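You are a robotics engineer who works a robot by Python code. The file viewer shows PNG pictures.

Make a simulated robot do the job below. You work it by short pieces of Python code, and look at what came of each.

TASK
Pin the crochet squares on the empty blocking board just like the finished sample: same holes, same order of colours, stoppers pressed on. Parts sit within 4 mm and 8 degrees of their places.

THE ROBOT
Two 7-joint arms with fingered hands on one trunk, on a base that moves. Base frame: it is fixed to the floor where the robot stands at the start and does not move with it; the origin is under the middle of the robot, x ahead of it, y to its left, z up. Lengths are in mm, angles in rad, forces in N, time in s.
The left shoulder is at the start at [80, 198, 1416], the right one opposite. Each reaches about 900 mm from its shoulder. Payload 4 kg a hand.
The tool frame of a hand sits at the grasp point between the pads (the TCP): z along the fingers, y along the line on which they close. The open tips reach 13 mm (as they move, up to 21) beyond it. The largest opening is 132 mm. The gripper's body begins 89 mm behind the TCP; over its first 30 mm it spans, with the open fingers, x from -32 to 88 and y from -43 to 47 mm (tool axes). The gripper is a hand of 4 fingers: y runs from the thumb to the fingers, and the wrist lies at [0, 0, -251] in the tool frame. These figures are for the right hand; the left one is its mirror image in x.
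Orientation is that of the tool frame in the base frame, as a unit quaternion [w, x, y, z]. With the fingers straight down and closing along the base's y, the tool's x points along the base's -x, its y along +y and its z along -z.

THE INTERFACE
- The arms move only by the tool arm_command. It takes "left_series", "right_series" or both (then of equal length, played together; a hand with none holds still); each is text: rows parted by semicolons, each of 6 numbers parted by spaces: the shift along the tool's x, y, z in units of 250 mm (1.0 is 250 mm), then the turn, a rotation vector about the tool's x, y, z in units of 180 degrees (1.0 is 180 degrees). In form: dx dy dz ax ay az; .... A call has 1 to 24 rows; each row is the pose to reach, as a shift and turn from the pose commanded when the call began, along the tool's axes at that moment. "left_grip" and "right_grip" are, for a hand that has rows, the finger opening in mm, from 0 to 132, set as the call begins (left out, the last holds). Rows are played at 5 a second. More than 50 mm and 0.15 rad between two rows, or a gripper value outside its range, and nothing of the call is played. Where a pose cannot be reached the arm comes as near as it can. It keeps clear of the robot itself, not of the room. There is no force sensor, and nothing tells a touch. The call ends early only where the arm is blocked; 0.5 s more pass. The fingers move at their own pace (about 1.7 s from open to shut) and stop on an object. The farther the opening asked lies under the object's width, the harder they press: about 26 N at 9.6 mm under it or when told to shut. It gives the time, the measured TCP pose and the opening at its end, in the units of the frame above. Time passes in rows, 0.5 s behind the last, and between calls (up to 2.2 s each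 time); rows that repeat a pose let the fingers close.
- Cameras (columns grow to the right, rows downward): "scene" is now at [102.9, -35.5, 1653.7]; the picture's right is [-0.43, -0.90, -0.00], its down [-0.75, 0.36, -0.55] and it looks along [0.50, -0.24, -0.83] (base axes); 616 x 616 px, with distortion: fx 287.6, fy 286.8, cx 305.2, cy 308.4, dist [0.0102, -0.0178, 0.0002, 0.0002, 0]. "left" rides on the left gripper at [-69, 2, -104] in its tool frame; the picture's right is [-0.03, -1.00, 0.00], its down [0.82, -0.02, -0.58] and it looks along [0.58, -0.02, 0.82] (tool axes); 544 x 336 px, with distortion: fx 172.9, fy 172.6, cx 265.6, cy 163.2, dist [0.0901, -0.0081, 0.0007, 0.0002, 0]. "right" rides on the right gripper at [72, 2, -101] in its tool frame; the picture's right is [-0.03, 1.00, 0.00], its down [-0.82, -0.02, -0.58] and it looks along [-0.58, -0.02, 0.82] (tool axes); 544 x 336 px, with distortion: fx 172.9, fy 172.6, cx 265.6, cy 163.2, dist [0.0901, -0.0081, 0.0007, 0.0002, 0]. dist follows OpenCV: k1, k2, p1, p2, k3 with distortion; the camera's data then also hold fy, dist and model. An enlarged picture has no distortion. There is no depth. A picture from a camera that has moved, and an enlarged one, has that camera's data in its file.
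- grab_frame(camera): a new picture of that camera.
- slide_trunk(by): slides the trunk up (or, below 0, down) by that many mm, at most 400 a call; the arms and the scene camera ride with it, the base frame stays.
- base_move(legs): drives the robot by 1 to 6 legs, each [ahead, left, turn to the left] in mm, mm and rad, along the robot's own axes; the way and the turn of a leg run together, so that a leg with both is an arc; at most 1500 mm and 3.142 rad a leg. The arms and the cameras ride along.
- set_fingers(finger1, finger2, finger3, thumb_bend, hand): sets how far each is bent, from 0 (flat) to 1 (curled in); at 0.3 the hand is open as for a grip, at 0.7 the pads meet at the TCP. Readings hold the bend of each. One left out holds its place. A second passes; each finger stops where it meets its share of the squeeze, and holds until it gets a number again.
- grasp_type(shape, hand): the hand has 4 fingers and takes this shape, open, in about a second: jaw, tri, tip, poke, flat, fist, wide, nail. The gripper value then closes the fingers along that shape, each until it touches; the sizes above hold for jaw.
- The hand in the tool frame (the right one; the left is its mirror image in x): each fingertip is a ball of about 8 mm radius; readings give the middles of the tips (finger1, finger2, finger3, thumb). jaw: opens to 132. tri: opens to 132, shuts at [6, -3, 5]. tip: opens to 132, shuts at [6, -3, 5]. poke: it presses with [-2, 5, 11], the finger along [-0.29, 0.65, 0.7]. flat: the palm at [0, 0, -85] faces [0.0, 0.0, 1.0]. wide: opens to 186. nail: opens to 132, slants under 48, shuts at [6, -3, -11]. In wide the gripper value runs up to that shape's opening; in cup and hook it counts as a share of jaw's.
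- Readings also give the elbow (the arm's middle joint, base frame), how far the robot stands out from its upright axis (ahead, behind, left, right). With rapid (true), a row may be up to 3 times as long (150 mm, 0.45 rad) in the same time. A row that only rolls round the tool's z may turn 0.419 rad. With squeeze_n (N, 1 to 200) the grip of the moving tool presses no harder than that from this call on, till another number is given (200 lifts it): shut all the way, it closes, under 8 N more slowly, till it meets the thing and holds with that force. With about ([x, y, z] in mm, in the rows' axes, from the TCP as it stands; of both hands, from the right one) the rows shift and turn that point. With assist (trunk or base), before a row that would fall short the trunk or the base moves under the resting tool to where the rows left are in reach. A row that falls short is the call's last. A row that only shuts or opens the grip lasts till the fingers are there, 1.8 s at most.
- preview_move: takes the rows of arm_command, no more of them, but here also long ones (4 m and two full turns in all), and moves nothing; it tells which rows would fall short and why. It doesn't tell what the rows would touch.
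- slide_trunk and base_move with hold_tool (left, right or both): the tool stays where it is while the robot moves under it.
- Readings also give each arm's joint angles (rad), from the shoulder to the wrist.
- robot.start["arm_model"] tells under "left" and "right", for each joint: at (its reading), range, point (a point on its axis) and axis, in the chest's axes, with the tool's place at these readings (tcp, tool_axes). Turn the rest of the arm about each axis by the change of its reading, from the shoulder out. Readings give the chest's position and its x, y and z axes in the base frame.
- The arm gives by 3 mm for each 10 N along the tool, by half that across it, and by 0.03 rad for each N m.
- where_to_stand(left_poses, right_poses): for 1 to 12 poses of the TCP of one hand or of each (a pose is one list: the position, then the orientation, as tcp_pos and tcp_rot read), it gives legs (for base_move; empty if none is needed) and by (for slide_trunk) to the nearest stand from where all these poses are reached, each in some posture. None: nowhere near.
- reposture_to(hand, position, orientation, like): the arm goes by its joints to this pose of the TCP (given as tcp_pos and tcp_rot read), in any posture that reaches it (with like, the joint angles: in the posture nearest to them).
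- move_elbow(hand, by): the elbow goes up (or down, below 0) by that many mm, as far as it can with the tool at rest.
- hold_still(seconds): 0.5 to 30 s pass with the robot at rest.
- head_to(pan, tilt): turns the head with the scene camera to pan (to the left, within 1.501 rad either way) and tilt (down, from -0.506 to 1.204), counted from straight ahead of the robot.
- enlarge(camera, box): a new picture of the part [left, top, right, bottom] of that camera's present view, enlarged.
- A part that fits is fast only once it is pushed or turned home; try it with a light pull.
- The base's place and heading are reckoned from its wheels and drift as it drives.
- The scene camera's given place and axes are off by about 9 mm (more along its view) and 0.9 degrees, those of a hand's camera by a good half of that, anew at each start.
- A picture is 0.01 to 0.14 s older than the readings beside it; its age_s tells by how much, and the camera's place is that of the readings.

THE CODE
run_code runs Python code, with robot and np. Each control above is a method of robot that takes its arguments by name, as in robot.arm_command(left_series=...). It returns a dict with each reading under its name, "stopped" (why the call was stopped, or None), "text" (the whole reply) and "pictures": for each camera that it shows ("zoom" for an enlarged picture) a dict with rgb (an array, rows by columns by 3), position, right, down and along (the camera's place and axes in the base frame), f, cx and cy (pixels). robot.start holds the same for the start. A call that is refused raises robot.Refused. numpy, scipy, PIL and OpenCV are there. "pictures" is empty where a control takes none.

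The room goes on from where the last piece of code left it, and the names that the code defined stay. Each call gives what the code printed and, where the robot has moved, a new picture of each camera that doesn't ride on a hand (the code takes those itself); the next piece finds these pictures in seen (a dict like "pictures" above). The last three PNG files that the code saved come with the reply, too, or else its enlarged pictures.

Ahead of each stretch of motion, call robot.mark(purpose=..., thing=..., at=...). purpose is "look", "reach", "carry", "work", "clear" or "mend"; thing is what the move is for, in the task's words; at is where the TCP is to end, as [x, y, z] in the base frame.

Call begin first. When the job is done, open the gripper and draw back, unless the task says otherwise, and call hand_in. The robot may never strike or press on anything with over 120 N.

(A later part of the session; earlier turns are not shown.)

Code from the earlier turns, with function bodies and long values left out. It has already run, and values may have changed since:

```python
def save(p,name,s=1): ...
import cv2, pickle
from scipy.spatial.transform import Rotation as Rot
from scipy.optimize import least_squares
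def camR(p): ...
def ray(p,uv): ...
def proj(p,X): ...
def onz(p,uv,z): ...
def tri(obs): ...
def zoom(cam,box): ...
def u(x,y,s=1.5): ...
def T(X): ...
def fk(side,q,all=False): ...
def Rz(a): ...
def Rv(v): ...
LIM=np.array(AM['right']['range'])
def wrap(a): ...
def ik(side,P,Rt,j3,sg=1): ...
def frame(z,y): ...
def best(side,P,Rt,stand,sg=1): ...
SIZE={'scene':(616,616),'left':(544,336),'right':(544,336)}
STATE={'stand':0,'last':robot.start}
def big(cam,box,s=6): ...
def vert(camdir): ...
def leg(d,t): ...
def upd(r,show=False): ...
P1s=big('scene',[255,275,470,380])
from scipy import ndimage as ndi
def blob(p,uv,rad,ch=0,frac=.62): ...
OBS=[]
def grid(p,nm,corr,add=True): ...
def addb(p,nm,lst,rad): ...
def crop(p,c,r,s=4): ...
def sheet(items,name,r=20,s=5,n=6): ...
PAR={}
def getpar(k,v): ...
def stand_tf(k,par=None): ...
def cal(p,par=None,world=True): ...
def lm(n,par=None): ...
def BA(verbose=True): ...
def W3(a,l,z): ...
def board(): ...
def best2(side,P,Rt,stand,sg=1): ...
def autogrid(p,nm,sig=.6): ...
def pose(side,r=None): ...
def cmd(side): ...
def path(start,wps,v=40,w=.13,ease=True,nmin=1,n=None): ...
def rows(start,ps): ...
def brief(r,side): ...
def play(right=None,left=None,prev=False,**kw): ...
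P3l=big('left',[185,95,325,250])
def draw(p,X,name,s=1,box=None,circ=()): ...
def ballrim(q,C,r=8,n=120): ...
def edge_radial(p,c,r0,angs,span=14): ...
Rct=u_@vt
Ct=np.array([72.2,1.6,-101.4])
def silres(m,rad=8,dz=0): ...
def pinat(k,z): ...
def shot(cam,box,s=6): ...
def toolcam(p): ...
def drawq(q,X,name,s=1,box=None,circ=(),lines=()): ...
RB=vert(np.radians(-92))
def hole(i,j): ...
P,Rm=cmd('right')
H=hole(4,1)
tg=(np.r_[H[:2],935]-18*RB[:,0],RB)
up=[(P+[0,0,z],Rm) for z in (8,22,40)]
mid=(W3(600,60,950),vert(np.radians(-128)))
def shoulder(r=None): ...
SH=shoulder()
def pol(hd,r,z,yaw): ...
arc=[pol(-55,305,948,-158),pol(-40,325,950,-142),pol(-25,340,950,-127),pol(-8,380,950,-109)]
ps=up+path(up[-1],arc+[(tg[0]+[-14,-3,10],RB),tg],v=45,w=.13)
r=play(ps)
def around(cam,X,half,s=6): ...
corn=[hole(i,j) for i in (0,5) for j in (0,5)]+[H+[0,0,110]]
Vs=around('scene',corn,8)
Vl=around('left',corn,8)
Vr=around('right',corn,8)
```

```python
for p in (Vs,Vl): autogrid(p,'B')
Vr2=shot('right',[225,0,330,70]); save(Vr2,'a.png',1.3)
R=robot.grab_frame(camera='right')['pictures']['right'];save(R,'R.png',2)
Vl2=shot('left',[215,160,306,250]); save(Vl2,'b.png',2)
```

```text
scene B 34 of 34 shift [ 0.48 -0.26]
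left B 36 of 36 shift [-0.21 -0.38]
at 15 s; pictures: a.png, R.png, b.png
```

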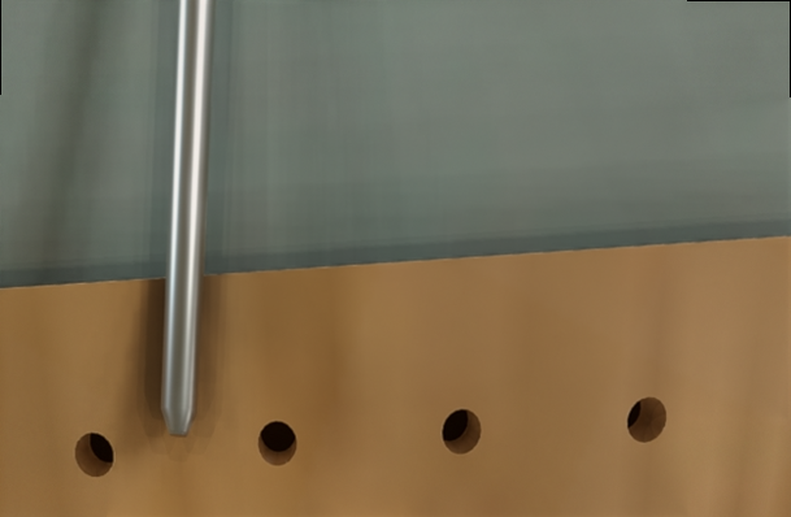

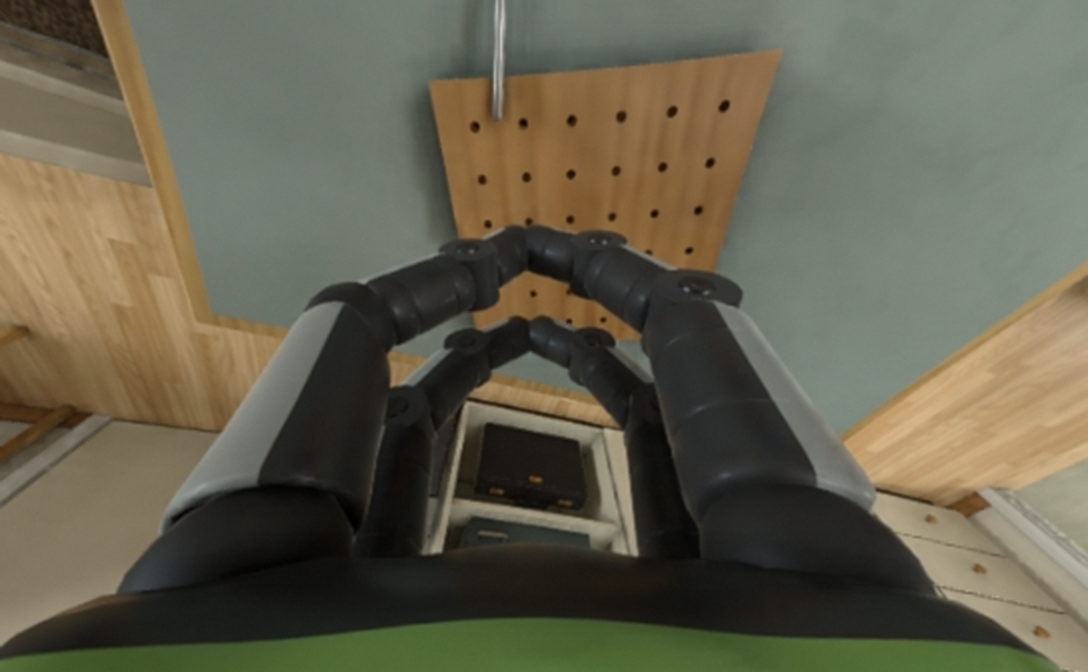

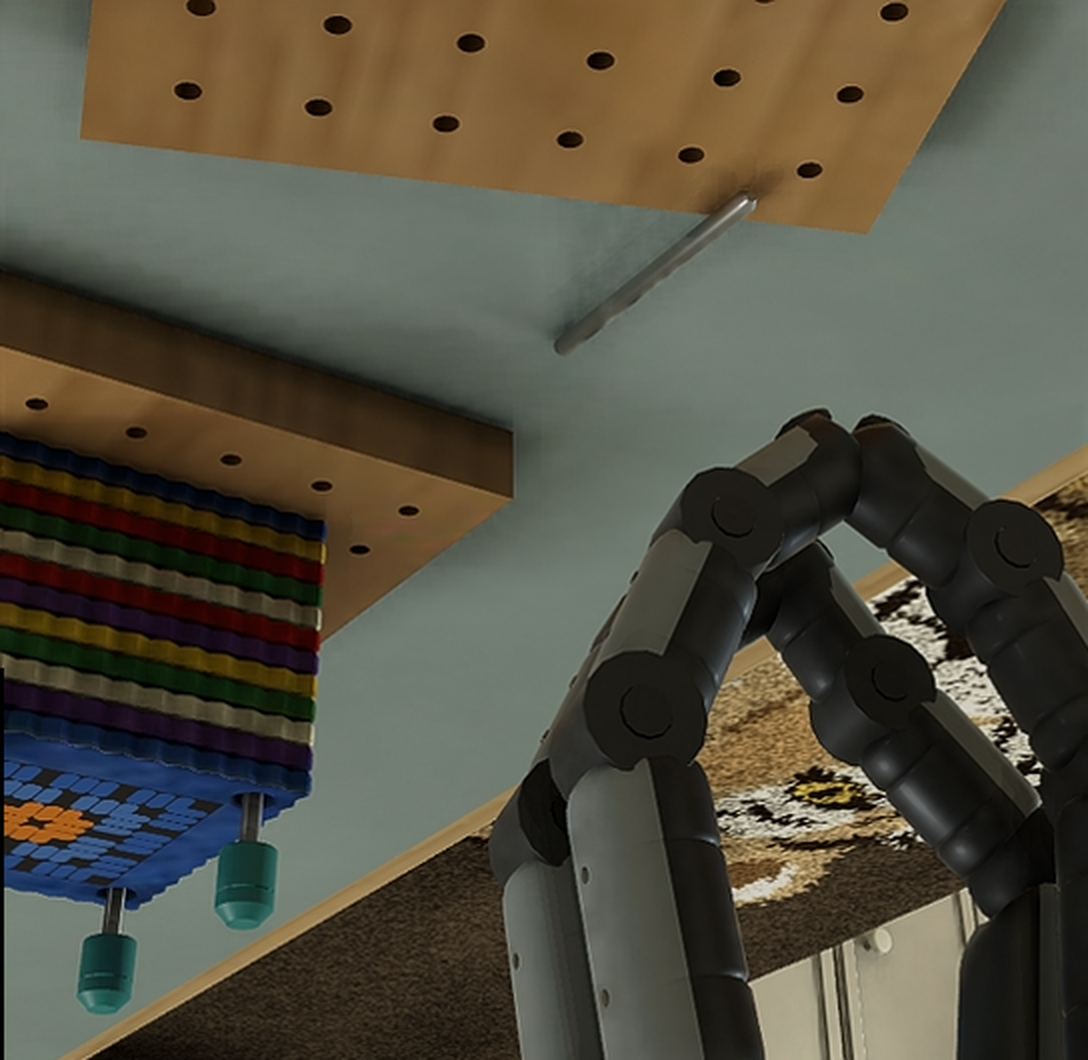

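```python
def circ3(C,r,n=32,ax=None):
    t=np.linspace(0,2*np.pi,n,endpoint=False)[:,None]
    if ax is None: a,b=np.array([1.,0,0]),np.array([0,1.,0])
    else: a=np.cross(ax,[.3,.5,.81]);a/=np.linalg.norm(a);b=np.cross(ax,a)
    return C+r*(a*np.cos(t)+b*np.sin(t))
def holefit(p,q,X,r=2.65,search=12):
    """centre of a board hole by matching its rim (bright outside, dark inside)"""
    g=p.get('_g')
    if g is None: g=p['_g']=np.log(cv2.GaussianBlur(p['rgb'][...,0].astype(np.float32),(0,0),.8)+8)
    c=proj(q,X); e=proj(q,circ3(X,r,40))-c; n=e/np.linalg.norm(e,axis=1)[:,None]; R_=np.abs(e).max()
    h,w=g.shape
    if min(c[0],c[1],w-c[0],h-c[1])<R_+4: return None
    def S(d,k=1.):
        a=c+d+e*k+1.3*n; b=c+d+e*k-1.3*n
        return np.minimum(ndi.map_coordinates(g,[a[:,1],a[:,0]],order=1)-ndi.map_coordinates(g,[b[:,1],b[:,0]],order=1),.35)
    ds=[(S(np.array([x,y])).mean(),x,y) for x in range(-search,search+1) for y in range(-search,search+1)]
    s,x,y=max(ds); d=np.array([x,y],float)
    if s<.15 or (S(d)>.06).mean()<.85: return None
    t=np.arange(-2.5,2.51,.25); pts=(c+d+e)[:,None]+n[:,None]*t[None,:,None]
    v=np.exp(ndi.map_coordinates(g,[pts[...,1],pts[...,0]],order=1)); gr=np.maximum(np.gradient(v,axis=1),0)**2
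    off=(gr*t).sum(1)/(gr.sum(1)+1e-9); A=np.c_[n,np.linalg.norm(e,axis=1)]
    sol=least_squares(lambda x:A@x-off,np.zeros(3),loss='soft_l1',f_scale=.3).x
    return c+d+sol[:2],r*(1+sol[2])
def rimgrid(p,nm='B',search=12,add=True,sig=.6):
    q=cal(p); res={}
    for i in range(6):
        for j in range(6):
            X=lm((nm,i,j))
            if (X-q['position'])@q['along']<20: continue
            b=holefit(p,q,X,search=search)
            if b is not None: res[(i,j)]=(b[0],proj(q,X),b[1])
    if len(res)<3: print('few',len(res)); return {}
    a=np.array([v[1] for v in res.values()]);b=np.array([v[0] for v in res.values()])
    M,inl=cv2.estimateAffinePartial2D(a,b,ransacReprojThreshold=1.5)
    res={k:v for (k,v),ok in zip(res.items(),inl.ravel()) if ok}
    if add:
        for k,v in res.items(): OBS.append((p,(nm,)+k,v[0],sig))
    print(p['cam'],len(res),'holes, shift',np.mean([v[0]-v[1] for v in res.values()],0),'radius %.2f'%np.median([v[2] for v in res.values()]))
    return res
rimgrid(Vr,search=16); rimgrid(Vr2,search=16); rimgrid(Vl2,search=4); 
BA(1)
Hs=shot('scene',[160,215,263,330]); save(Hs,'a.png',1.3)
```

```text
right 22 holes, shift [ 2.64 -0.74] radius 2.68
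right 4 holes, shift [ 3.3 -0.8] radius 2.70
left 11 holes, shift [ 0.12 -0.72] radius 2.62
scene 1 49 rms 0.09 max 0.32 trBL [ 0.03  0.09  0.14 -0.23 -0.07 -0.1 ]
left 1 44 rms 0.14 max 0.62 st1 [-0.12 -0.49  0.14 -0.    1.35 -0.16]
right 1 32 rms 0.17 max 0.79 st1 [-0.13 -0.65 -0.26  0.62 -0.71  0.36]
scene 0 32 rms 0.39 max 1.25 pb3 [ 0.11 -0.02 -0.09  0.11  1.02  0.2 ]
right 0 15 rms 0.40 max 1.19 pt1 [-0.03  0.04  0.1   0.18  0.51  0.7 ]
left 0 7 rms 0.37 max 0.71 pt1 [-0.12 -0.17  0.26  0.9  -1.15 -0.07]
scene 1 48 rms 0.10 max 0.27 ('S', 1, 0) [-0.06 -0.04 -0.07 -0.13 -0.22  0.28]
left 1 25 rms 0.07 max 0.21 ('B', 3, 4) [ 0.66  0.3   0.43 -1.32 -0.63  1.05]
right 1 21 rms 0.19 max 0.76 trFL [ 0.38 -0.19  0.23  0.21 -0.06  1.04]
scene 1 48 rms 0.10 max 0.28 ('S', 0, 4) [-0.06 -0.04 -0.06 -0.12 -0.29  0.25]
left 1 47 rms 0.08 max 0.23 ('S', 3, 5) [-0.18  0.22 -0.32  0.51  0.02 -0.16]
right 1 5 rms 0.49 max 1.16 pt1 [-0.11  0.9  -0.06 -0.18  0.27 -0.88]
scene 1 34 rms 0.06 max 0.15 ('B', 5, 2) [-0.03 -0.02  0.02 -0.12 -0.18 -0.36]
left 1 36 rms 0.08 max 0.24 ('B', 0, 0) [ 0.02  0.08 -0.32  0.07 -0.22 -0.17]
right 1 22 rms 0.17 max 0.67 ('B', 4, 2) [-0.31  0.01 -0.11 -0.51  0.3  -0.34]
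right 1 4 rms 0.09 max 0.16 ('B', 5, 0) [-0.18 -0.03  0.09 -0.07 -0.33 -0.58]
left 1 11 rms 0.09 max 0.22 ('B', 5, 0) [-0.07  0.04 -0.2  -0.25 -0.3  -0.21]
('mount', 'scene') [ -1.43  -2.51  -9.09 -14.25   6.08   7.35] +- [1.01 0.99 0.76 1.31 1.37 1.16] 
('mount', 'left') [  5.08   0.38  -2.3   -0.69 -10.25   2.29] +- [0.37 0.47 0.46 1.   1.06 1.08] 
('mount', 'right') [-0.08  9.89  0.36  2.83 12.7  -8.5 ] +- [0.23 0.2  0.36 1.1  1.22 1.09] 
pitch [25.96] +- [0.02] 
zb [822.92] +- [0.46] 
B [798.26 -23.09   6.23] +- [0.29 0.27 0.85] 
S [ 724.42 -290.6  -357.  ] +- [0.34 0.3  0.95] 
('stand', 0) [-1.32  0.62 -4.45] +- [0.86 0.76 1.45]
at 15 s; pictures: a.png
```

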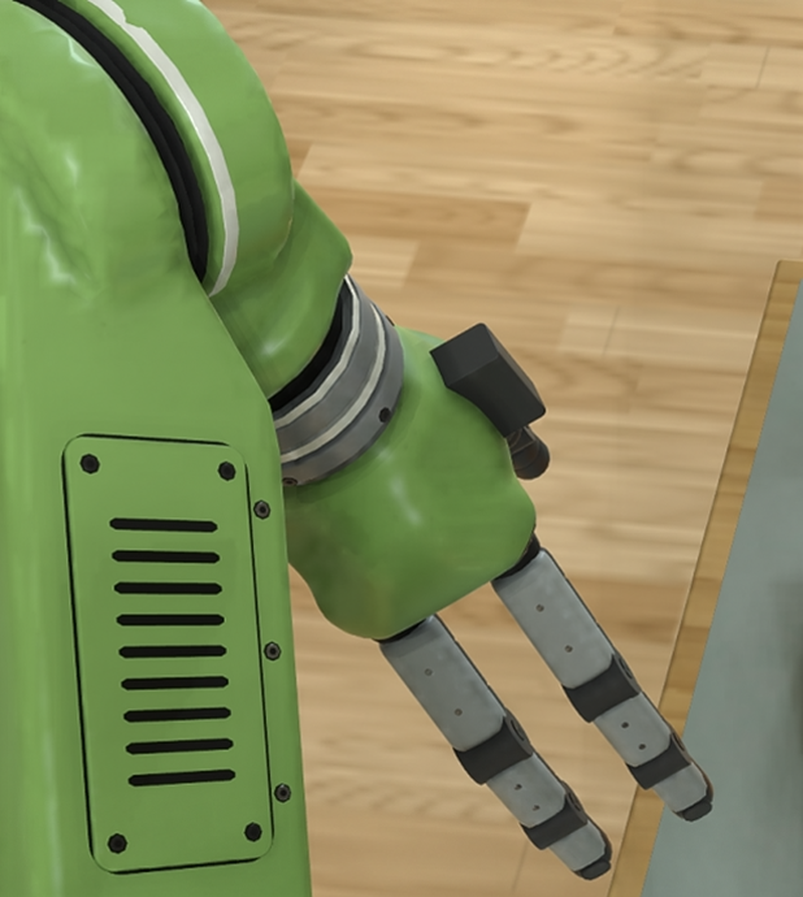

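```python
def strip(p,a,b,hw,n=None):
    a=np.array(a,float);b=np.array(b,float);Ln=np.linalg.norm(b-a);d=(b-a)/Ln;nn=np.array([-d[1],d[0]])
    s=np.linspace(0,Ln,n or int(Ln));t=np.arange(-hw,hw+.01,.25);pts=a+s[:,None,None]*d+t[None,:,None]*nn
    v=np.stack([ndi.map_coordinates(p['rgb'][...,k].astype(np.float32),[pts[...,1],pts[...,0]],order=1,mode='nearest') for k in range(3)],-1)
    return v,pts,t
def rodmid(p,q,A,B,r=2.35,tol=4,n=14,show=None):
    """points on the middle line of a rod predicted from A to B; pairs of edges at the expected width"""
    out=[];ws=[]
    for k in range(n):
        X0,X1=A+(B-A)*k/n,A+(B-A)*(k+1)/n; Xm=(X0+X1)/2
        ax=(B-A)/np.linalg.norm(B-A); sd=np.cross(ax,Xm-q['position']); sd/=np.linalg.norm(sd)
        a,b,e1,e2=proj(q,np.array([X0,X1,Xm+r*sd,Xm-r*sd])); d=(b-a)/np.linalg.norm(b-a); w=abs((e1-e2)@[-d[1],d[0]])/2
        h,W=p['rgb'].shape[:2]
        if min(a.min(),b.min())<w+2 or max(a[0],b[0])>W-w-2 or max(a[1],b[1])>h-w-2: continue
        v,pts,t=strip(p,a,b,w+tol+3,n=9); v=ndi.gaussian_filter1d(np.sqrt(v.mean(0)),2,axis=0); g=np.linalg.norm(np.gradient(v,axis=0),axis=1)
        cs=np.arange(-tol,tol+.01,.125); sc=np.sqrt(np.interp(cs-w,t,g)*np.interp(cs+w,t,g)); c=cs[sc.argmax()]
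        ed=[]
        for s in (-1,1):
            m=abs(t-(c+s*w))<=1.5; ed.append((g[m]**3*t[m]).sum()/(g[m]**3).sum())
        c=np.mean(ed); ws.append((ed[1]-ed[0])/2/w*r); out.append((a+b)/2+c*np.array([-d[1],d[0]]))
    return np.array(out),np.array(ws)
def rodplane(q,pts):
    d=ray(q,pts); keep=np.ones(len(d),bool)
    for it in range(4):
        nrm=np.linalg.svd(d[keep])[2][-1]; e=np.abs(d@nrm)*q['f']; keep=e<max(.35,2.2*np.median(e))
    return nrm,nrm@q['position'],np.sqrt((e[keep]**2).mean()),keep.sum()
ql,qr=cal(Vl2),cal(Vr2)
tip,res=tri([(ql,u(752,200,2)),(qr,u(178,433,1.3))]); print('tip',tip,res)
# table height from the board's lower corner
ztab=tri([(cal(P3l),(258,65)),(cal(P1s),(125,418))]); print('table',ztab)
head=onz(ql,u(562,349,2),ztab[0][2]+2.3); print('head',head,np.linalg.norm(head-tip))
pl,wl=rodmid(Vl2,ql,tip+(head-tip)*.06,tip+(head-tip)*.97); pr,wr=rodmid(Vr2,qr,tip+(head-tip)*.06,tip+(head-tip)*.55,tol=6); print(wl,wr)
n1,d1,e1,k1=rodplane(ql,pl);n2,d2,e2,k2=rodplane(qr,pr);print(e1,k1,e2,k2,np.degrees(np.arccos(abs(n1@n2))))
for y in (-90,-108,-150,-190): print(np.linalg.solve([n1,n2,[0,1,0]],[d1,d2,y]))
print('board edge',np.linalg.norm(onz(cal(P3l),(250,103),PAR['zb'][0])-onz(cal(P3l),(787,205),PAR['zb'][0])))
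```

```text
tip [850.91 -90.31 830.75] [np.float64(0.1387213600909882), np.float64(0.13872136009120353)]
table (array([713.46,  60.51, 802.86]), [np.float64(0.17468104161361656), np.float64(0.1746810416134416)])
head [ 835.94 -194.85  805.16] 108.66454230191017
[2.21 2.33 2.31 2.32 2.22 2.24 2.16 2.3  2.4  2.24 2.12 2.43 2.42 2.29] [2.2  2.2  2.22 2.25 2.25 2.22 2.23 2.23 2.22 2.23]
0.13177569801871783 12 0.40728936588636766 8 40.16464687002859
[851.4  -90.   829.27]
[ 848.59 -108.    825.14]
[ 842.04 -150.    815.5 ]
[ 835.81 -190.    806.32]
board edge 169.31025980240975
at 15 s; pictures: none, as the robot has not moved
```

```python
L=robot.grab_frame(camera='left')['pictures']['left'];save(L,'L.png',2)
a=shot('left',[200,215,400,336],3); save(a,'a.png',2)
b=zoom('left',[420,285,544,336]); 
save(shot('scene',[255,170,358,273]),'b.png')
```

```text
at 15 s; pictures: L.png, a.png, b.png
```

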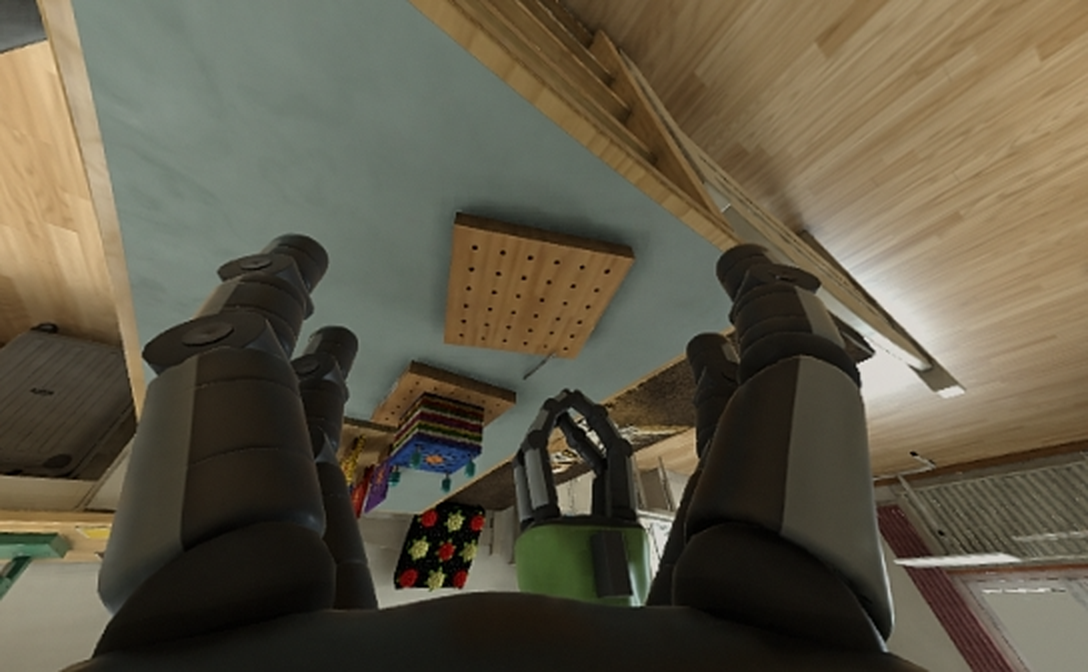

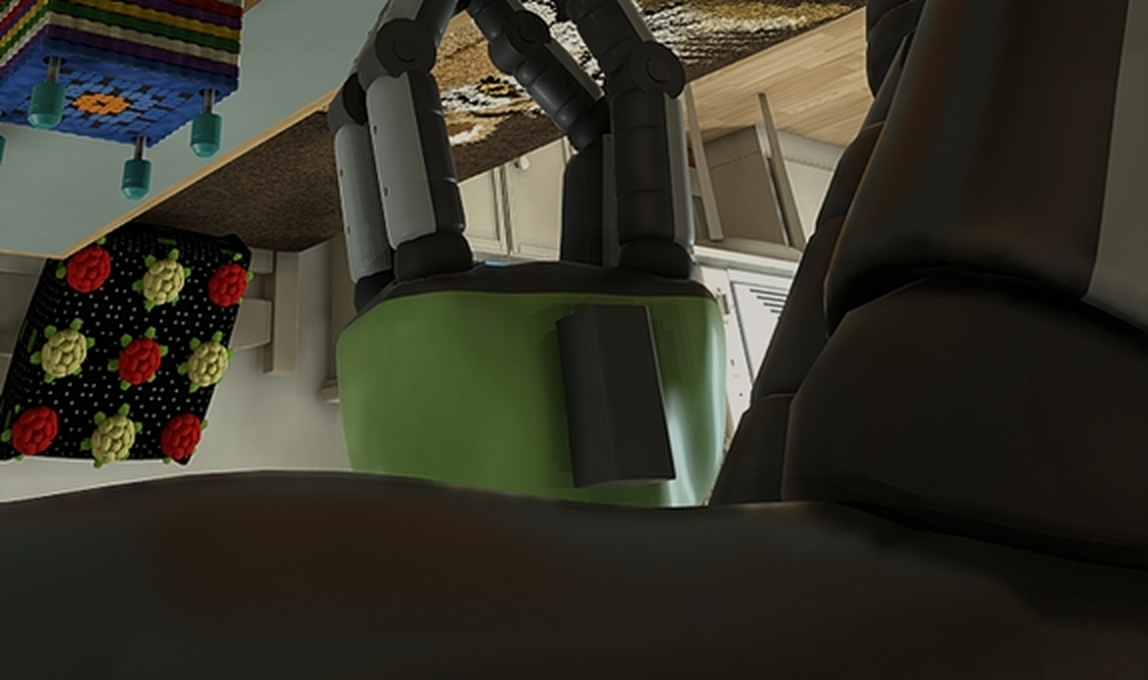

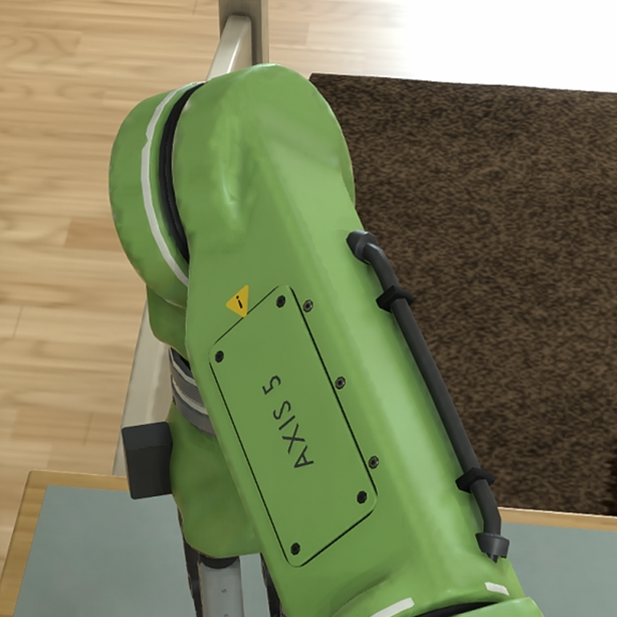

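```python
BC,BD,BL=board()
A_=np.array([848.59,-108,825.17]);B_=np.array([835.81,-190,806.32]); ud=(A_-B_)/np.linalg.norm(A_-B_)
head=B_-ud*5.6; print(head,head+110*ud)
x=-ud; z=np.array([0,0,-1.])-x*(-x[2]); z/=np.linalg.norm(z); RF=np.array([x,np.cross(z,x),z]).T
GF=(head+ud*53-5*z,RF); print(GF)
def horiz(h): h=np.radians(h); z=np.array([np.cos(h),np.sin(h),0]); x=np.array([0,0,1.]); return np.array([x,np.cross(z,x),z]).T
def simq(side,ps,q0=None,r=None,show=True):
    """follow the poses with least joint motion, as a guess of what the arm does"""
    r=r or STATE['last']; q=np.array(r[side+'_joint angles'] if q0 is None else q0); C=np.array(r['chest position']); Rc=np.array(r['chest axes']).T; out=[]
    for P,Rt in ps:
        bq=None
        for sg in (1,-1):
            for j3 in np.linspace(-.4,1.62,41):
                k=ik(side,Rc.T@(P-C),Rc.T@Rt,j3,sg)
                if k is None: continue
                for i in (4,6): k[i]=q[i]+wrap(k[i]-q[i])
                c=((k-q)**2).sum()+5*(np.maximum(0,.15-np.minimum(k-LIM[:,0],LIM[:,1]-k))**2).sum()
                if bq is None or c<bq[0]: bq=(c,k)
        if bq is None: out.append(None); show and print(P,'out of reach'); continue
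        q=bq[1]; out.append(q)
        if show: print(P,q,'elbow',C+Rc@fk(side,q,True)[2][3],'!' if (np.minimum(q-LIM[:,0],LIM[:,1]-q)<.05).any() else '')
    return out
H=hole(1,4)
for h in (-20,5):
    RI=horiz(h); tg=(H+[0,0,57+8]-5*RI[:,2],RI)
    ps=[GF]+path((GF[0]+[0,0,30],RF),[(GF[0]+[-25,40,80],RF@Rv(Rot.from_matrix(RF.T@RI).as_rotvec()*.35)),(tg[0]+[0,0,12],RI),tg],w=.145)
    print(h,len(ps)); simq('right',ps[::2]+[ps[-1]])
```

```text
[ 834.97 -195.4   805.08] [851.49 -89.41 829.44]
(array([ 842.76, -145.42,  821.69]), array([[-0.15, -0.99,  0.03],
       [-0.96,  0.15,  0.22],
       [-0.22,  0.  , -0.98]]))
-20 18
[ 842.76 -145.42  821.69] [ 0.4   0.55  0.31  0.62  2.81  1.79 -0.62] elbow [ 539.03 -143.62 1130.52] 
[ 835.92 -134.49  865.36] [ 0.32  0.29  0.56  0.85  2.6   1.94 -0.68] elbow [ 502.26 -119.66 1112.  ] 
[ 826.81 -119.91  883.58] [ 0.2   0.1   0.66  1.05  2.42  1.89 -0.7 ] elbow [ 462.16  -96.14 1091.6 ] 
[ 817.68 -105.28  901.69] [ 0.07 -0.06  0.71  1.2   2.25  1.8  -0.68] elbow [ 423.08  -81.27 1076.57] 
[805.25 -81.2  901.34] [-0.09 -0.17  0.66  1.31  2.09  1.63 -0.58] elbow [ 383.18  -74.21 1059.55] 
[792.82 -57.11 901.  ] [-0.24 -0.25  0.61  1.33  1.88  1.48 -0.44] elbow [ 351.49  -75.9  1049.26] 
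[780.38 -33.03 900.65] [-0.37 -0.27  0.51  1.33  1.64  1.39 -0.3 ] elbow [ 330.48  -81.55 1039.96] 
[767.95  -8.95 900.3 ] [-0.47 -0.26  0.41  1.27  1.36  1.34 -0.16] elbow [ 319.16  -86.7  1033.37] 
[755.51  15.13 899.95] [-0.54 -0.22  0.31  1.18  1.07  1.33 -0.03] elbow [ 315.16  -88.75 1028.33] 
[754.39  17.31 887.92] [-0.54 -0.18  0.26  1.14  1.02  1.34  0.01] elbow [ 318.78  -85.27 1026.49] 
5 19
[ 842.76 -145.42  821.69] [ 0.4   0.55  0.31  0.62  2.81  1.79 -0.62] elbow [ 539.03 -143.62 1130.52] 
[ 836.34 -135.15  864.53] [ 0.34  0.27  0.56  0.87  2.64  1.92 -0.71] elbow [ 497.2  -122.43 1108.25] 
[ 827.78 -121.46  881.65] [ 0.24  0.05  0.66  1.1   2.54  1.83 -0.75] elbow [ 449.83 -102.86 1084.69] 
[ 819.22 -107.76  898.77] [ 0.15 -0.14  0.71  1.28  2.46  1.66 -0.76] elbow [ 402.6   -92.04 1068.34] 
[808.03 -86.99 901.42] [ 0.03 -0.28  0.66  1.44  2.4   1.41 -0.71] elbow [ 353.53  -89.69 1052.44] 
[796.3  -64.76 901.1 ] [-0.08 -0.37  0.56  1.54  2.28  1.14 -0.6 ] elbow [ 310.94  -96.67 1041.67] 
[784.56 -42.54 900.77] [-0.17 -0.42  0.46  1.57  2.09  0.87 -0.41] elbow [ 279.66 -108.51 1036.72] 
[772.83 -20.31 900.44] [-0.23 -0.41  0.31  1.58  1.74  0.66 -0.13] elbow [ 260.15 -119.34 1031.78] 
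[761.09   1.92 900.11] [-0.24 -0.37  0.16  1.55  1.17  0.53  0.31] elbow [ 250.63 -124.51 1027.86] 
[754.11  15.16 887.92] [-0.22 -0.3   0.05  1.48  0.67  0.56  0.68] elbow [ 253.63 -121.9  1024.44] 
[754.11  15.16 887.92] [-0.22 -0.3   0.05  1.48  0.67  0.56  0.68] elbow [ 253.63 -121.9  1024.44]
at 15 s; pictures: none, as the robot has not moved
```

```python
hov=(GF[0]-22*RF[:,2],RF)
ps=path(cmd('right'),[(GF[0]+[0,8,60],RF@Rv([0,.04,0])),hov],v=35)
_=play(ps+[GF],prev=True)
if 'every row is in reach' in _['text']:
    robot.mark(purpose='mend',thing='fallen pin',at=list(map(float,GF[0])))
    r=play(ps,right_grip=14,squeeze_n=4); print(r['right_fingertips'])
    Vr=shot('right',[190,30,340,260]); save(Vr,'a.png',.8)
    Vl=shot('left',[215,140,306,250]); save(Vl,'b.png',1.5)
```

```text
every row is in reach
right fingertips at the last pose, as now bent (base frame): [[837.0, -161.0, 814.0], [841.0, -126.0, 821.0], [851.0, -127.0, 821.0], [844.0, -162.0, 814.0]]
right t=17.2 tcp [ 842.5 -148.9  839.9] grip 13.6 q [ 0.41  0.5   0.38  0.68  2.75  1.9  -0.65] | off cmd [ 0.49  1.34 -3.25] mm [-0.24 -1.08 -0.8 ] mrad
[[18.4, 15.8, 4.5], [-18.3, 15.6, 4.9], [-18.3, -14.6, 4.4], [18.6, -14.8, 4.5]]
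at 17 s; pictures: scene, a.png, b.png
```

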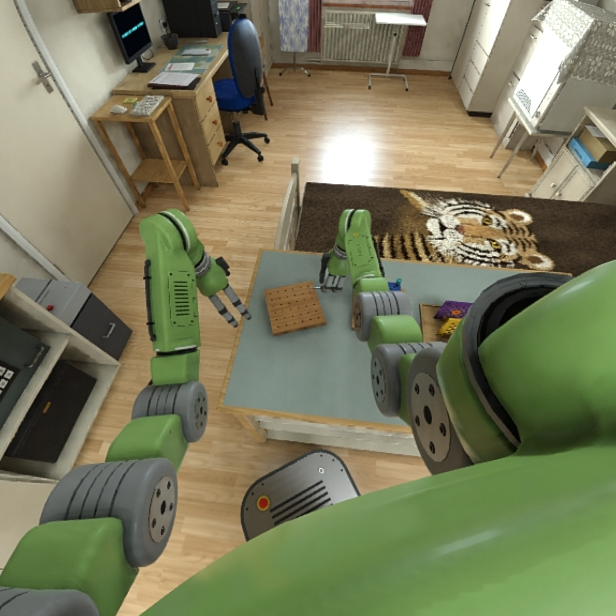

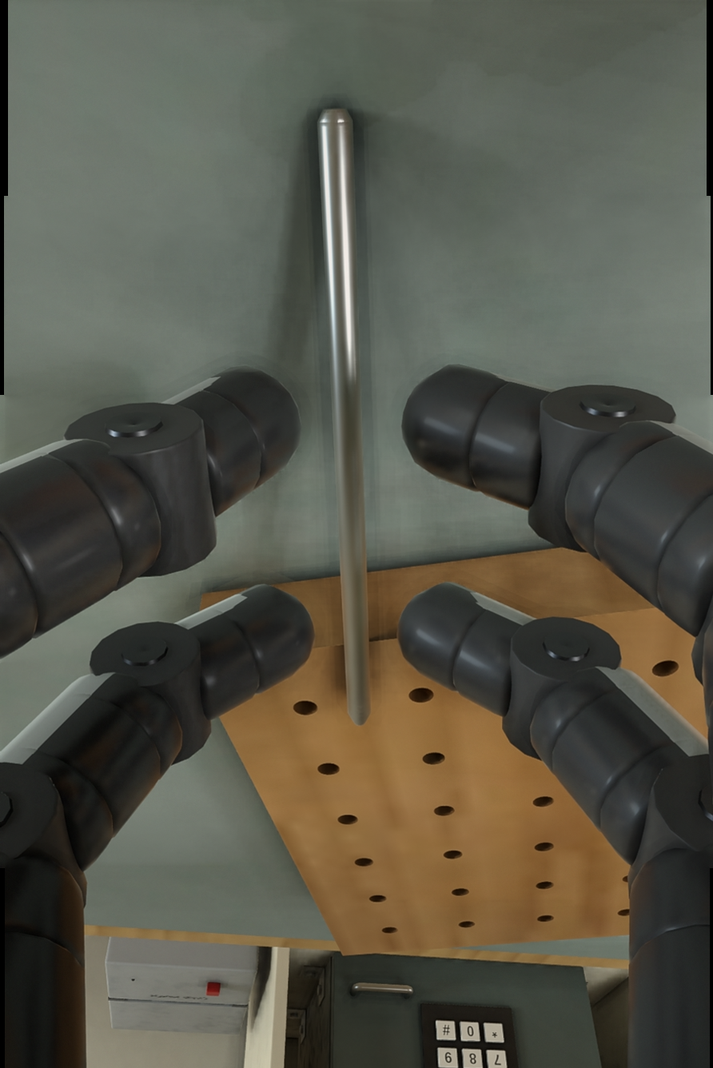

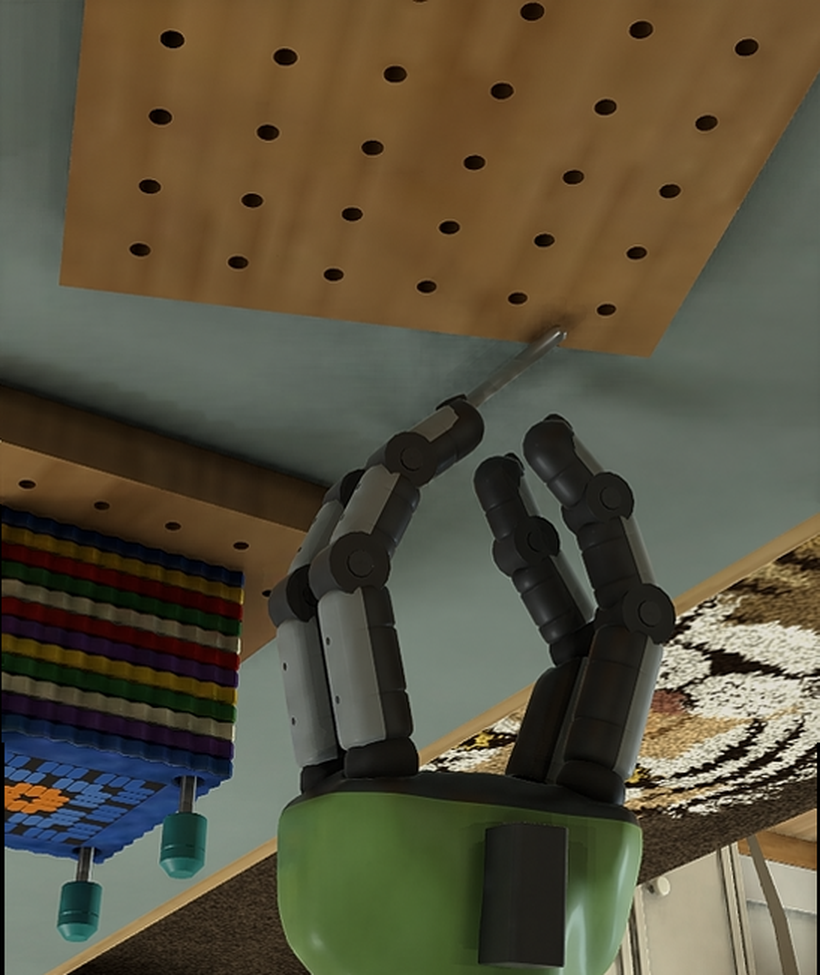

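```python
def pnp(p,extra=(),search=12,nm='B',quiet=False,res=None):
    """picture with its pose refined on the board's holes"""
    PAR.pop(('pic',id(p)),None)
    if res is None: res=rimgrid(p,nm,search=search,add=False)
    X=np.array([lm((nm,)+k) for k in res]+[e[0] for e in extra]); uv=np.array([v[0] for v in res.values()]+[e[1] for e in extra])
    q0=cal(p)
    if len(X)==0: return q0
    def mk(x):
        q=dict(q0); Rn=q0['_R']@Rv(x[3:]); q.update(position=q0['position']+q0['_R']@x[:3],right=Rn[:,0],down=Rn[:,1],along=Rn[:,2],_R=Rn); return q
    s=least_squares(lambda x:np.r_[((proj(mk(x),X)-uv)/.3).ravel(),x/np.array([.8,.8,.8,.002,.002,.002])],np.zeros(6),x_scale=[1,1,1,.003,.003,.003],loss='soft_l1',f_scale=2.5)
    if not quiet: print('  pnp',s.x*[1,1,1,1e3,1e3,1e3],'rms %.2f'%np.sqrt(((proj(mk(s.x),X)-uv)**2).mean()))
    return mk(s.x)
def toolof(q):
    m=PAR[('mount','right')]; Rn=Rct@Rv(m[3:]); Rt=q['_R']@Rn.T; return q['position']-Rt@(Ct+Rct@m[:3]),Rt
qr=pnp(Vr); ql=pnp(Vl,search=4); Pt,Rt=toolof(qr); print('tool',Pt,Pt-cmd('right')[0],Rot.from_matrix(Rt@RF.T).as_rotvec()*1e3)
pr,wr=rodmid(Vr,qr,head+ud*4,head+ud*102,r=2.25,tol=6); n3,d3,e3,k3=rodplane(qr,pr); print(e3,k3,[n3@X-d3 for X in (head,head+110*ud)])
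print('head',tri([(qr,u(335,112,.8)),(cal(Vl2),u(562,349,2))]))
for s_ in (0,35,71,110): print(s_,Rt.T@(head+ud*s_-Pt))
tips=[np.array([sx*18,sy*15,5.]) for sx in (1,-1) for sy in (1,-1)]
drawq(ql,[head+110*ud],'b.png',4,box=(270,200,420,350),circ=[ballrim(ql,Pt+Rt@t,n=50) for t in tips])
drawq(qr,[head,head+110*ud],'a.png',1,box=(200,100,700,950),circ=[ballrim(qr,Pt+Rt@t,n=50) for t in tips])
```

```text
right 16 holes, shift [-1.29 -4.9 ] radius 2.59
  pnp [ 0.38  1.02  0.38 -0.63 -0.2   0.31] rms 0.13
left 26 holes, shift [ 0.64 -0.09] radius 2.63
  pnp [-0.28  0.22 -0.63  0.42  0.13  0.32] rms 0.08
tool [ 841.95 -149.72  841.73] [-0.06  0.52 -1.42] [0.31 0.92 1.59]
1.1435954988786865 10 [np.float64(1.1774100417467253), np.float64(-0.06419209972648332)]
head (array([ 836.39, -197.16,  803.68]), [np.float64(0.13257998342027472), np.float64(0.132579983420091)])
0 [53.18 -0.1  25.5 ]
35 [18.18 -0.15 25.5 ]
71 [-17.82  -0.2   25.51]
110 [-56.82  -0.25  25.51]
at 17 s; pictures: b.png, a.png
```

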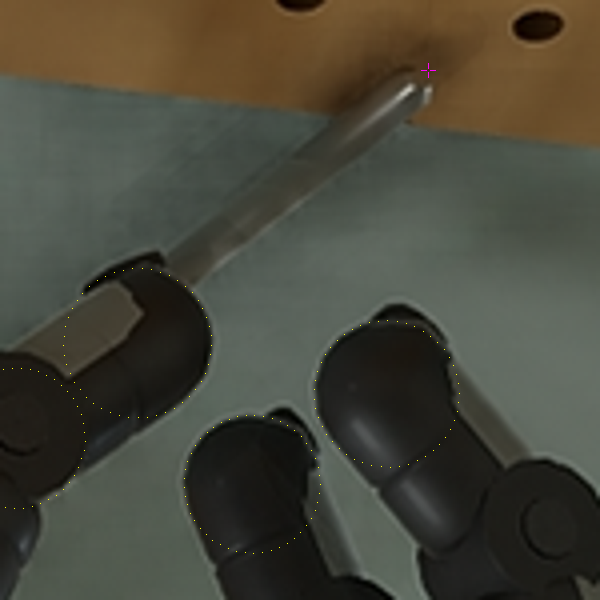

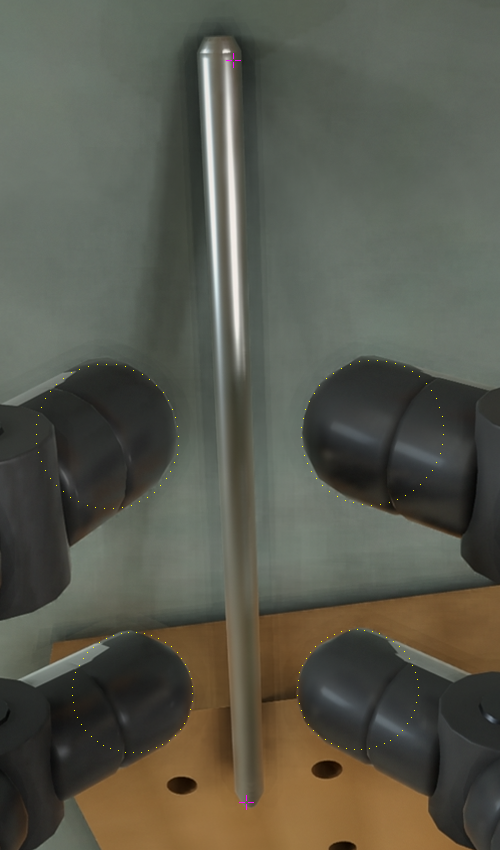

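```python
head=np.array([836.4,-197.4,805.1]); e_=np.array([848.6,-108.1,825.2]); ud=(e_-head)/np.linalg.norm(e_-head)
def pin_in_tool(Pt,Rt):
    for s_ in (0,37,73,110): print('   s',s_,Rt.T@(head+ud*s_-Pt))
pin_in_tool(Pt,Rt)
P,Rm=cmd('right'); tg=(P+Rm@[0,-.9,20.5],Rm@Rv([0,0,-.011]))
r=play(path(cmd('right'),[tg],v=9))
Vr=shot('right',[200,30,335,260]); qr=pnp(Vr); Pt,Rt=toolof(qr); pin_in_tool(Pt,Rt)
Vl=shot('left',[215,140,306,220]); ql=pnp(Vl,search=4)
drawq(ql,[head+110*ud,head+73*ud],'b.png',4,box=(250,180,400,330),circ=[ballrim(ql,Pt+Rt@t,n=50) for t in tips])
drawq(qr,[head,head+37*ud,head+73*ud,head+110*ud],'a.png',1,box=(140,50,640,1000),circ=[ballrim(qr,Pt+Rt@t,n=50) for t in tips])
```

```text
s 0 [54.9  -1.82 25.08]
   s 37 [17.9  -1.19 25.24]
   s 73 [-18.09  -0.58  25.38]
   s 110 [-55.09   0.05  25.53]
right t=18.6 tcp [ 844.6 -143.9  821.7] grip 13.6 q [ 0.4   0.55  0.3   0.64  2.8   1.81 -0.62] | off cmd [ 1.    1.99 -1.46] mm [ 0.13  3.36 -4.1 ] mrad
right 13 holes, shift [-1.26 -6.39] radius 2.59
  pnp [ 0.24  1.3   0.06 -0.2  -0.19 -0.79] rms 0.20
   s 0 [56.06 -0.37  4.78]
   s 37 [19.06 -0.08  4.88]
   s 73 [-16.94   0.2    4.97]
   s 110 [-53.93   0.49   5.07]
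left 26 holes, shift [ 0.82 -0.17] radius 2.64
  pnp [-0.42  0.28 -0.75  0.49  0.3   0.57] rms 0.08
at 19 s; pictures: scene, b.png, a.png
```

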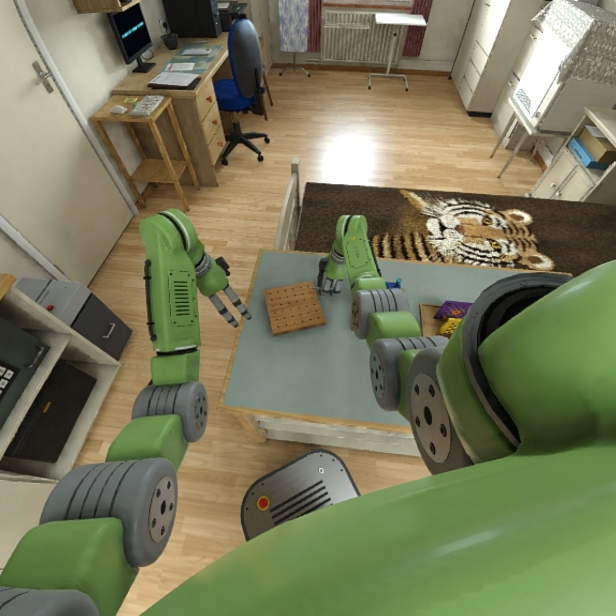

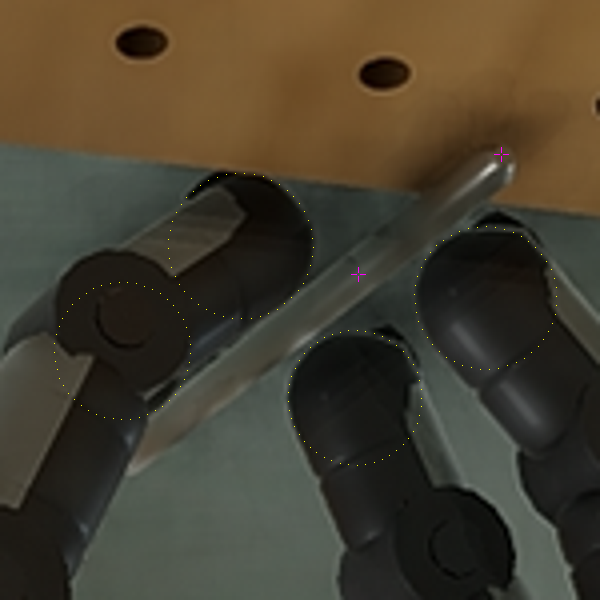

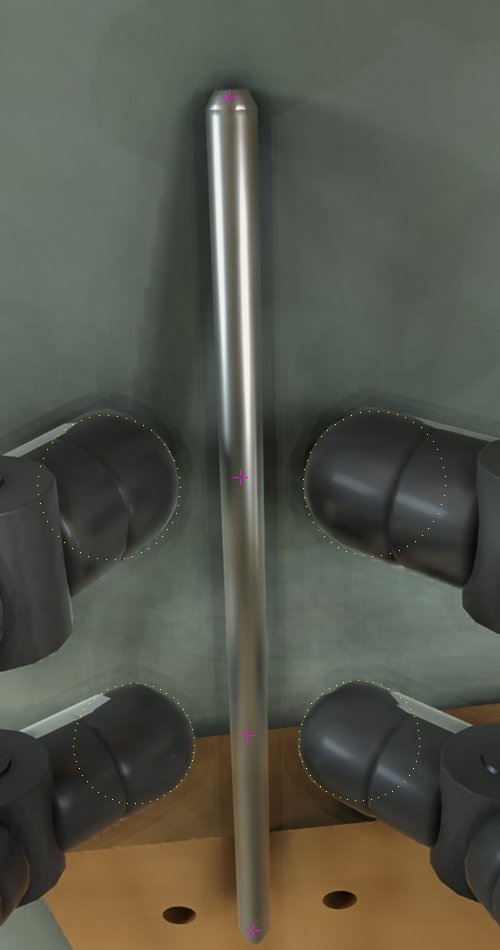

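```python
r=play([cmd('right')],right_grip=1.0,squeeze_n=4); print(r['right_fingertips'],r['right_bend'])
Vr=shot('right',[200,30,335,260]); qr=pnp(Vr); Pt,Rt=toolof(qr); pin_in_tool(Pt,Rt)
Vl=shot('left',[215,140,306,220]); ql=pnp(Vl,search=4)
tips=[np.array([sx*18,sy*9.5,5.]) for sx in (1,-1) for sy in (1,-1)]
drawq(ql,[head+110*ud,head+73*ud],'b.png',4,box=(250,180,400,330),circ=[ballrim(ql,Pt+Rt@t,n=50) for t in tips])
drawq(qr,[head,head+37*ud,head+73*ud,head+110*ud],'a.png',1,box=(140,50,640,1000),circ=[ballrim(qr,Pt+Rt@t,n=50) for t in tips])
```

```text
right t=20.1 tcp [ 844.6 -143.9  821.6] grip 0.0 q [ 0.4   0.55  0.3   0.64  2.8   1.81 -0.62] | off cmd [ 1.    1.99 -1.56] mm [ 0.13  3.36 -4.1 ] mrad
[[17.8, 9.6, 5.4], [-17.4, 8.7, 4.5], [-17.3, -7.7, 5.1], [17.7, -7.0, 4.7]] [0.69, 0.7, 0.7, 0.7]
right 13 holes, shift [-1.28 -6.74] radius 2.59
  pnp [ 0.18  1.21  0.26 -0.96  0.08 -1.08] rms 0.18
   s 0 [56.16 -0.33  4.47]
   s 37 [19.17 -0.05  4.6 ]
   s 73 [-16.83   0.21   4.72]
   s 110 [-53.83   0.49   4.84]
left 26 holes, shift [ 0.87 -0.06] radius 2.64
  pnp [-0.42  0.46 -0.7   1.04  0.25  0.39] rms 0.09
at 20 s; pictures: scene, b.png, a.png
```

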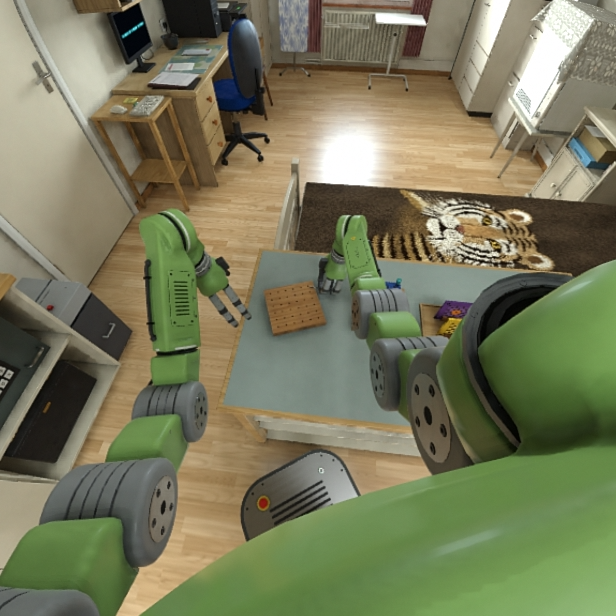

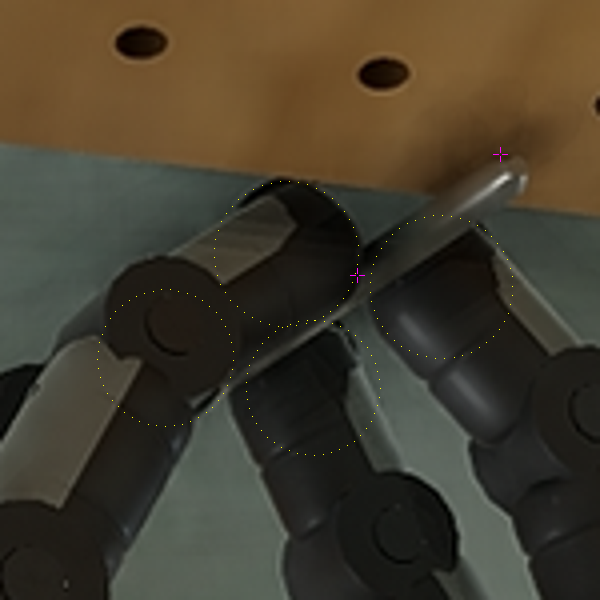

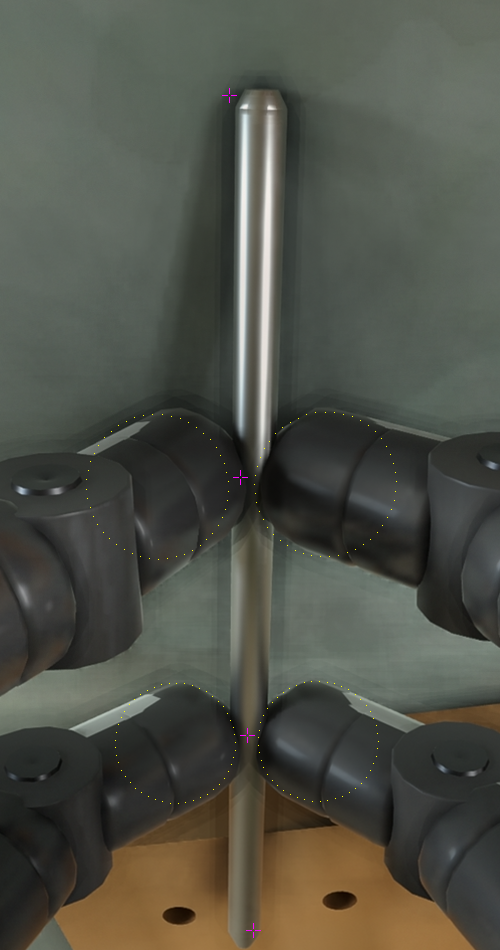

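```python
ql2=ql
print('tip',tri([(qr,(140+239,50+893)),(ql,np.array(u(521,177,4))+[250,180])]))
X=tri([(qr,(140+239,50+893)),(ql,np.array(u(521,177,4))+[250,180])])[0]; print(Rt.T@(X-Pt))
pr,wr=rodmid(Vr,qr,head+ud*4+Rt[:,1]*2.6,head+ud*30+Rt[:,1]*1.8,r=2.25,tol=10,n=8); print(wr)
pl,wl=rodmid(Vl,ql,head+ud*86,head+ud*104,r=2.25,tol=7,n=6); print(wl,pl)
Vs=shot('scene',[265,250,368,353]); qs=pnp(Vs,search=4)
drawq(qs,[head+110*ud,head+73*ud,head+37*ud],'a.png',4,box=(250,160,450,300),circ=[ballrim(qs,Pt+Rt@t,n=50) for t in tips])
```

```text
tip (array([853.65, -97.  , 826.57]), [np.float64(1.6394166757974147), np.float64(1.6394166757974082)])
[-47.89  -3.06   6.02]
[2.22 2.22 2.22 2.21 2.21 2.21 2.22 2.22]
[2.5  2.47 2.44 2.34 2.36 2.34] [[353.95 238.84]
 [357.09 236.74]
 [360.25 234.6 ]
 [360.74 229.24]
 [363.94 227.02]
 [367.19 224.79]]
scene 36 holes, shift [ 0.29 -0.28] radius 2.62
  pnp [ 0.06  0.17 -0.32  0.02 -0.21 -0.26] rms 0.03
at 20 s; pictures: a.png
```

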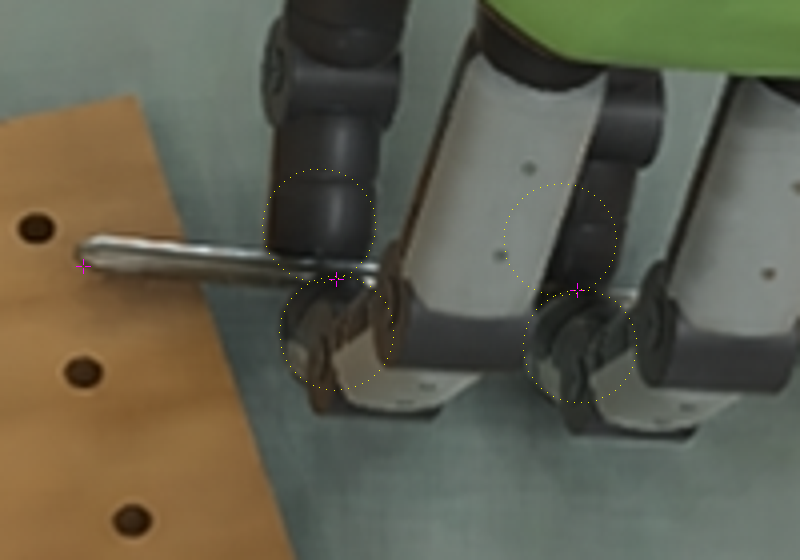

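```python
X,res=tri([(qr,(140+239,50+941)),(ql,np.array(u(521,177,4))+[250,180]),(qs,np.array(u(80,255,4))+[250,160])]); tipT=Rt.T@(X-Pt); print(tipT,res)
qt=toolcam(Vr); headT=onz(qt,(140+260,50+96),4.7); print(headT,np.linalg.norm(headT-tipT))
def align(R0,dT,want=np.array([0,0,-1.])):
    d=R0@dT/np.linalg.norm(dT); ax=np.cross(d,want); s=np.linalg.norm(ax)
    return R0 if s<1e-9 else Rv(ax/s*np.arctan2(s,d@want))@R0
H=hole(1,4); RI=align(horiz(-18),tipT-headT); tg=(H+[0,0,9]-RI@tipT,RI); print(tg[0])
P,Rm=cmd('right')
up=[(P+[0,0,z],Rm) for z in (8,22)]
rv=Rot.from_matrix(Rm.T@RI).as_rotvec()
ps=up+path(up[-1],[(P+[-22,35,75],Rm@Rv(rv*.3)),(tg[0]+[8,-18,18],Rm@Rv(rv*.9)),tg],w=.146,v=45); print(len(ps))
print(min((Pp+Rr_@tipT)[2] for Pp,Rr_ in ps[2:]),min((Pp+Rr_@headT)[2] for Pp,Rr_ in ps[2:]))
_=play(ps+[(tg[0]-[0,0,22],RI)],prev=True)
```

```text
[-54.29  -1.4    3.2 ] [np.float64(0.29898961598703094), np.float64(0.6649497187858472), np.float64(0.8596267482137897)]
[56.06  2.48  4.7 ] 110.42457600102529
[755.5   17.3  886.17]
18
831.9188542877197 836.6841973324613
every row is in reach
right fingertips at the last pose, as now bent (base frame): [[758.0, 8.0, 881.0], [758.0, 7.0, 845.0], [763.0, 23.0, 845.0], [763.0, 24.0, 881.0]]
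at 20 s; pictures: scene
```

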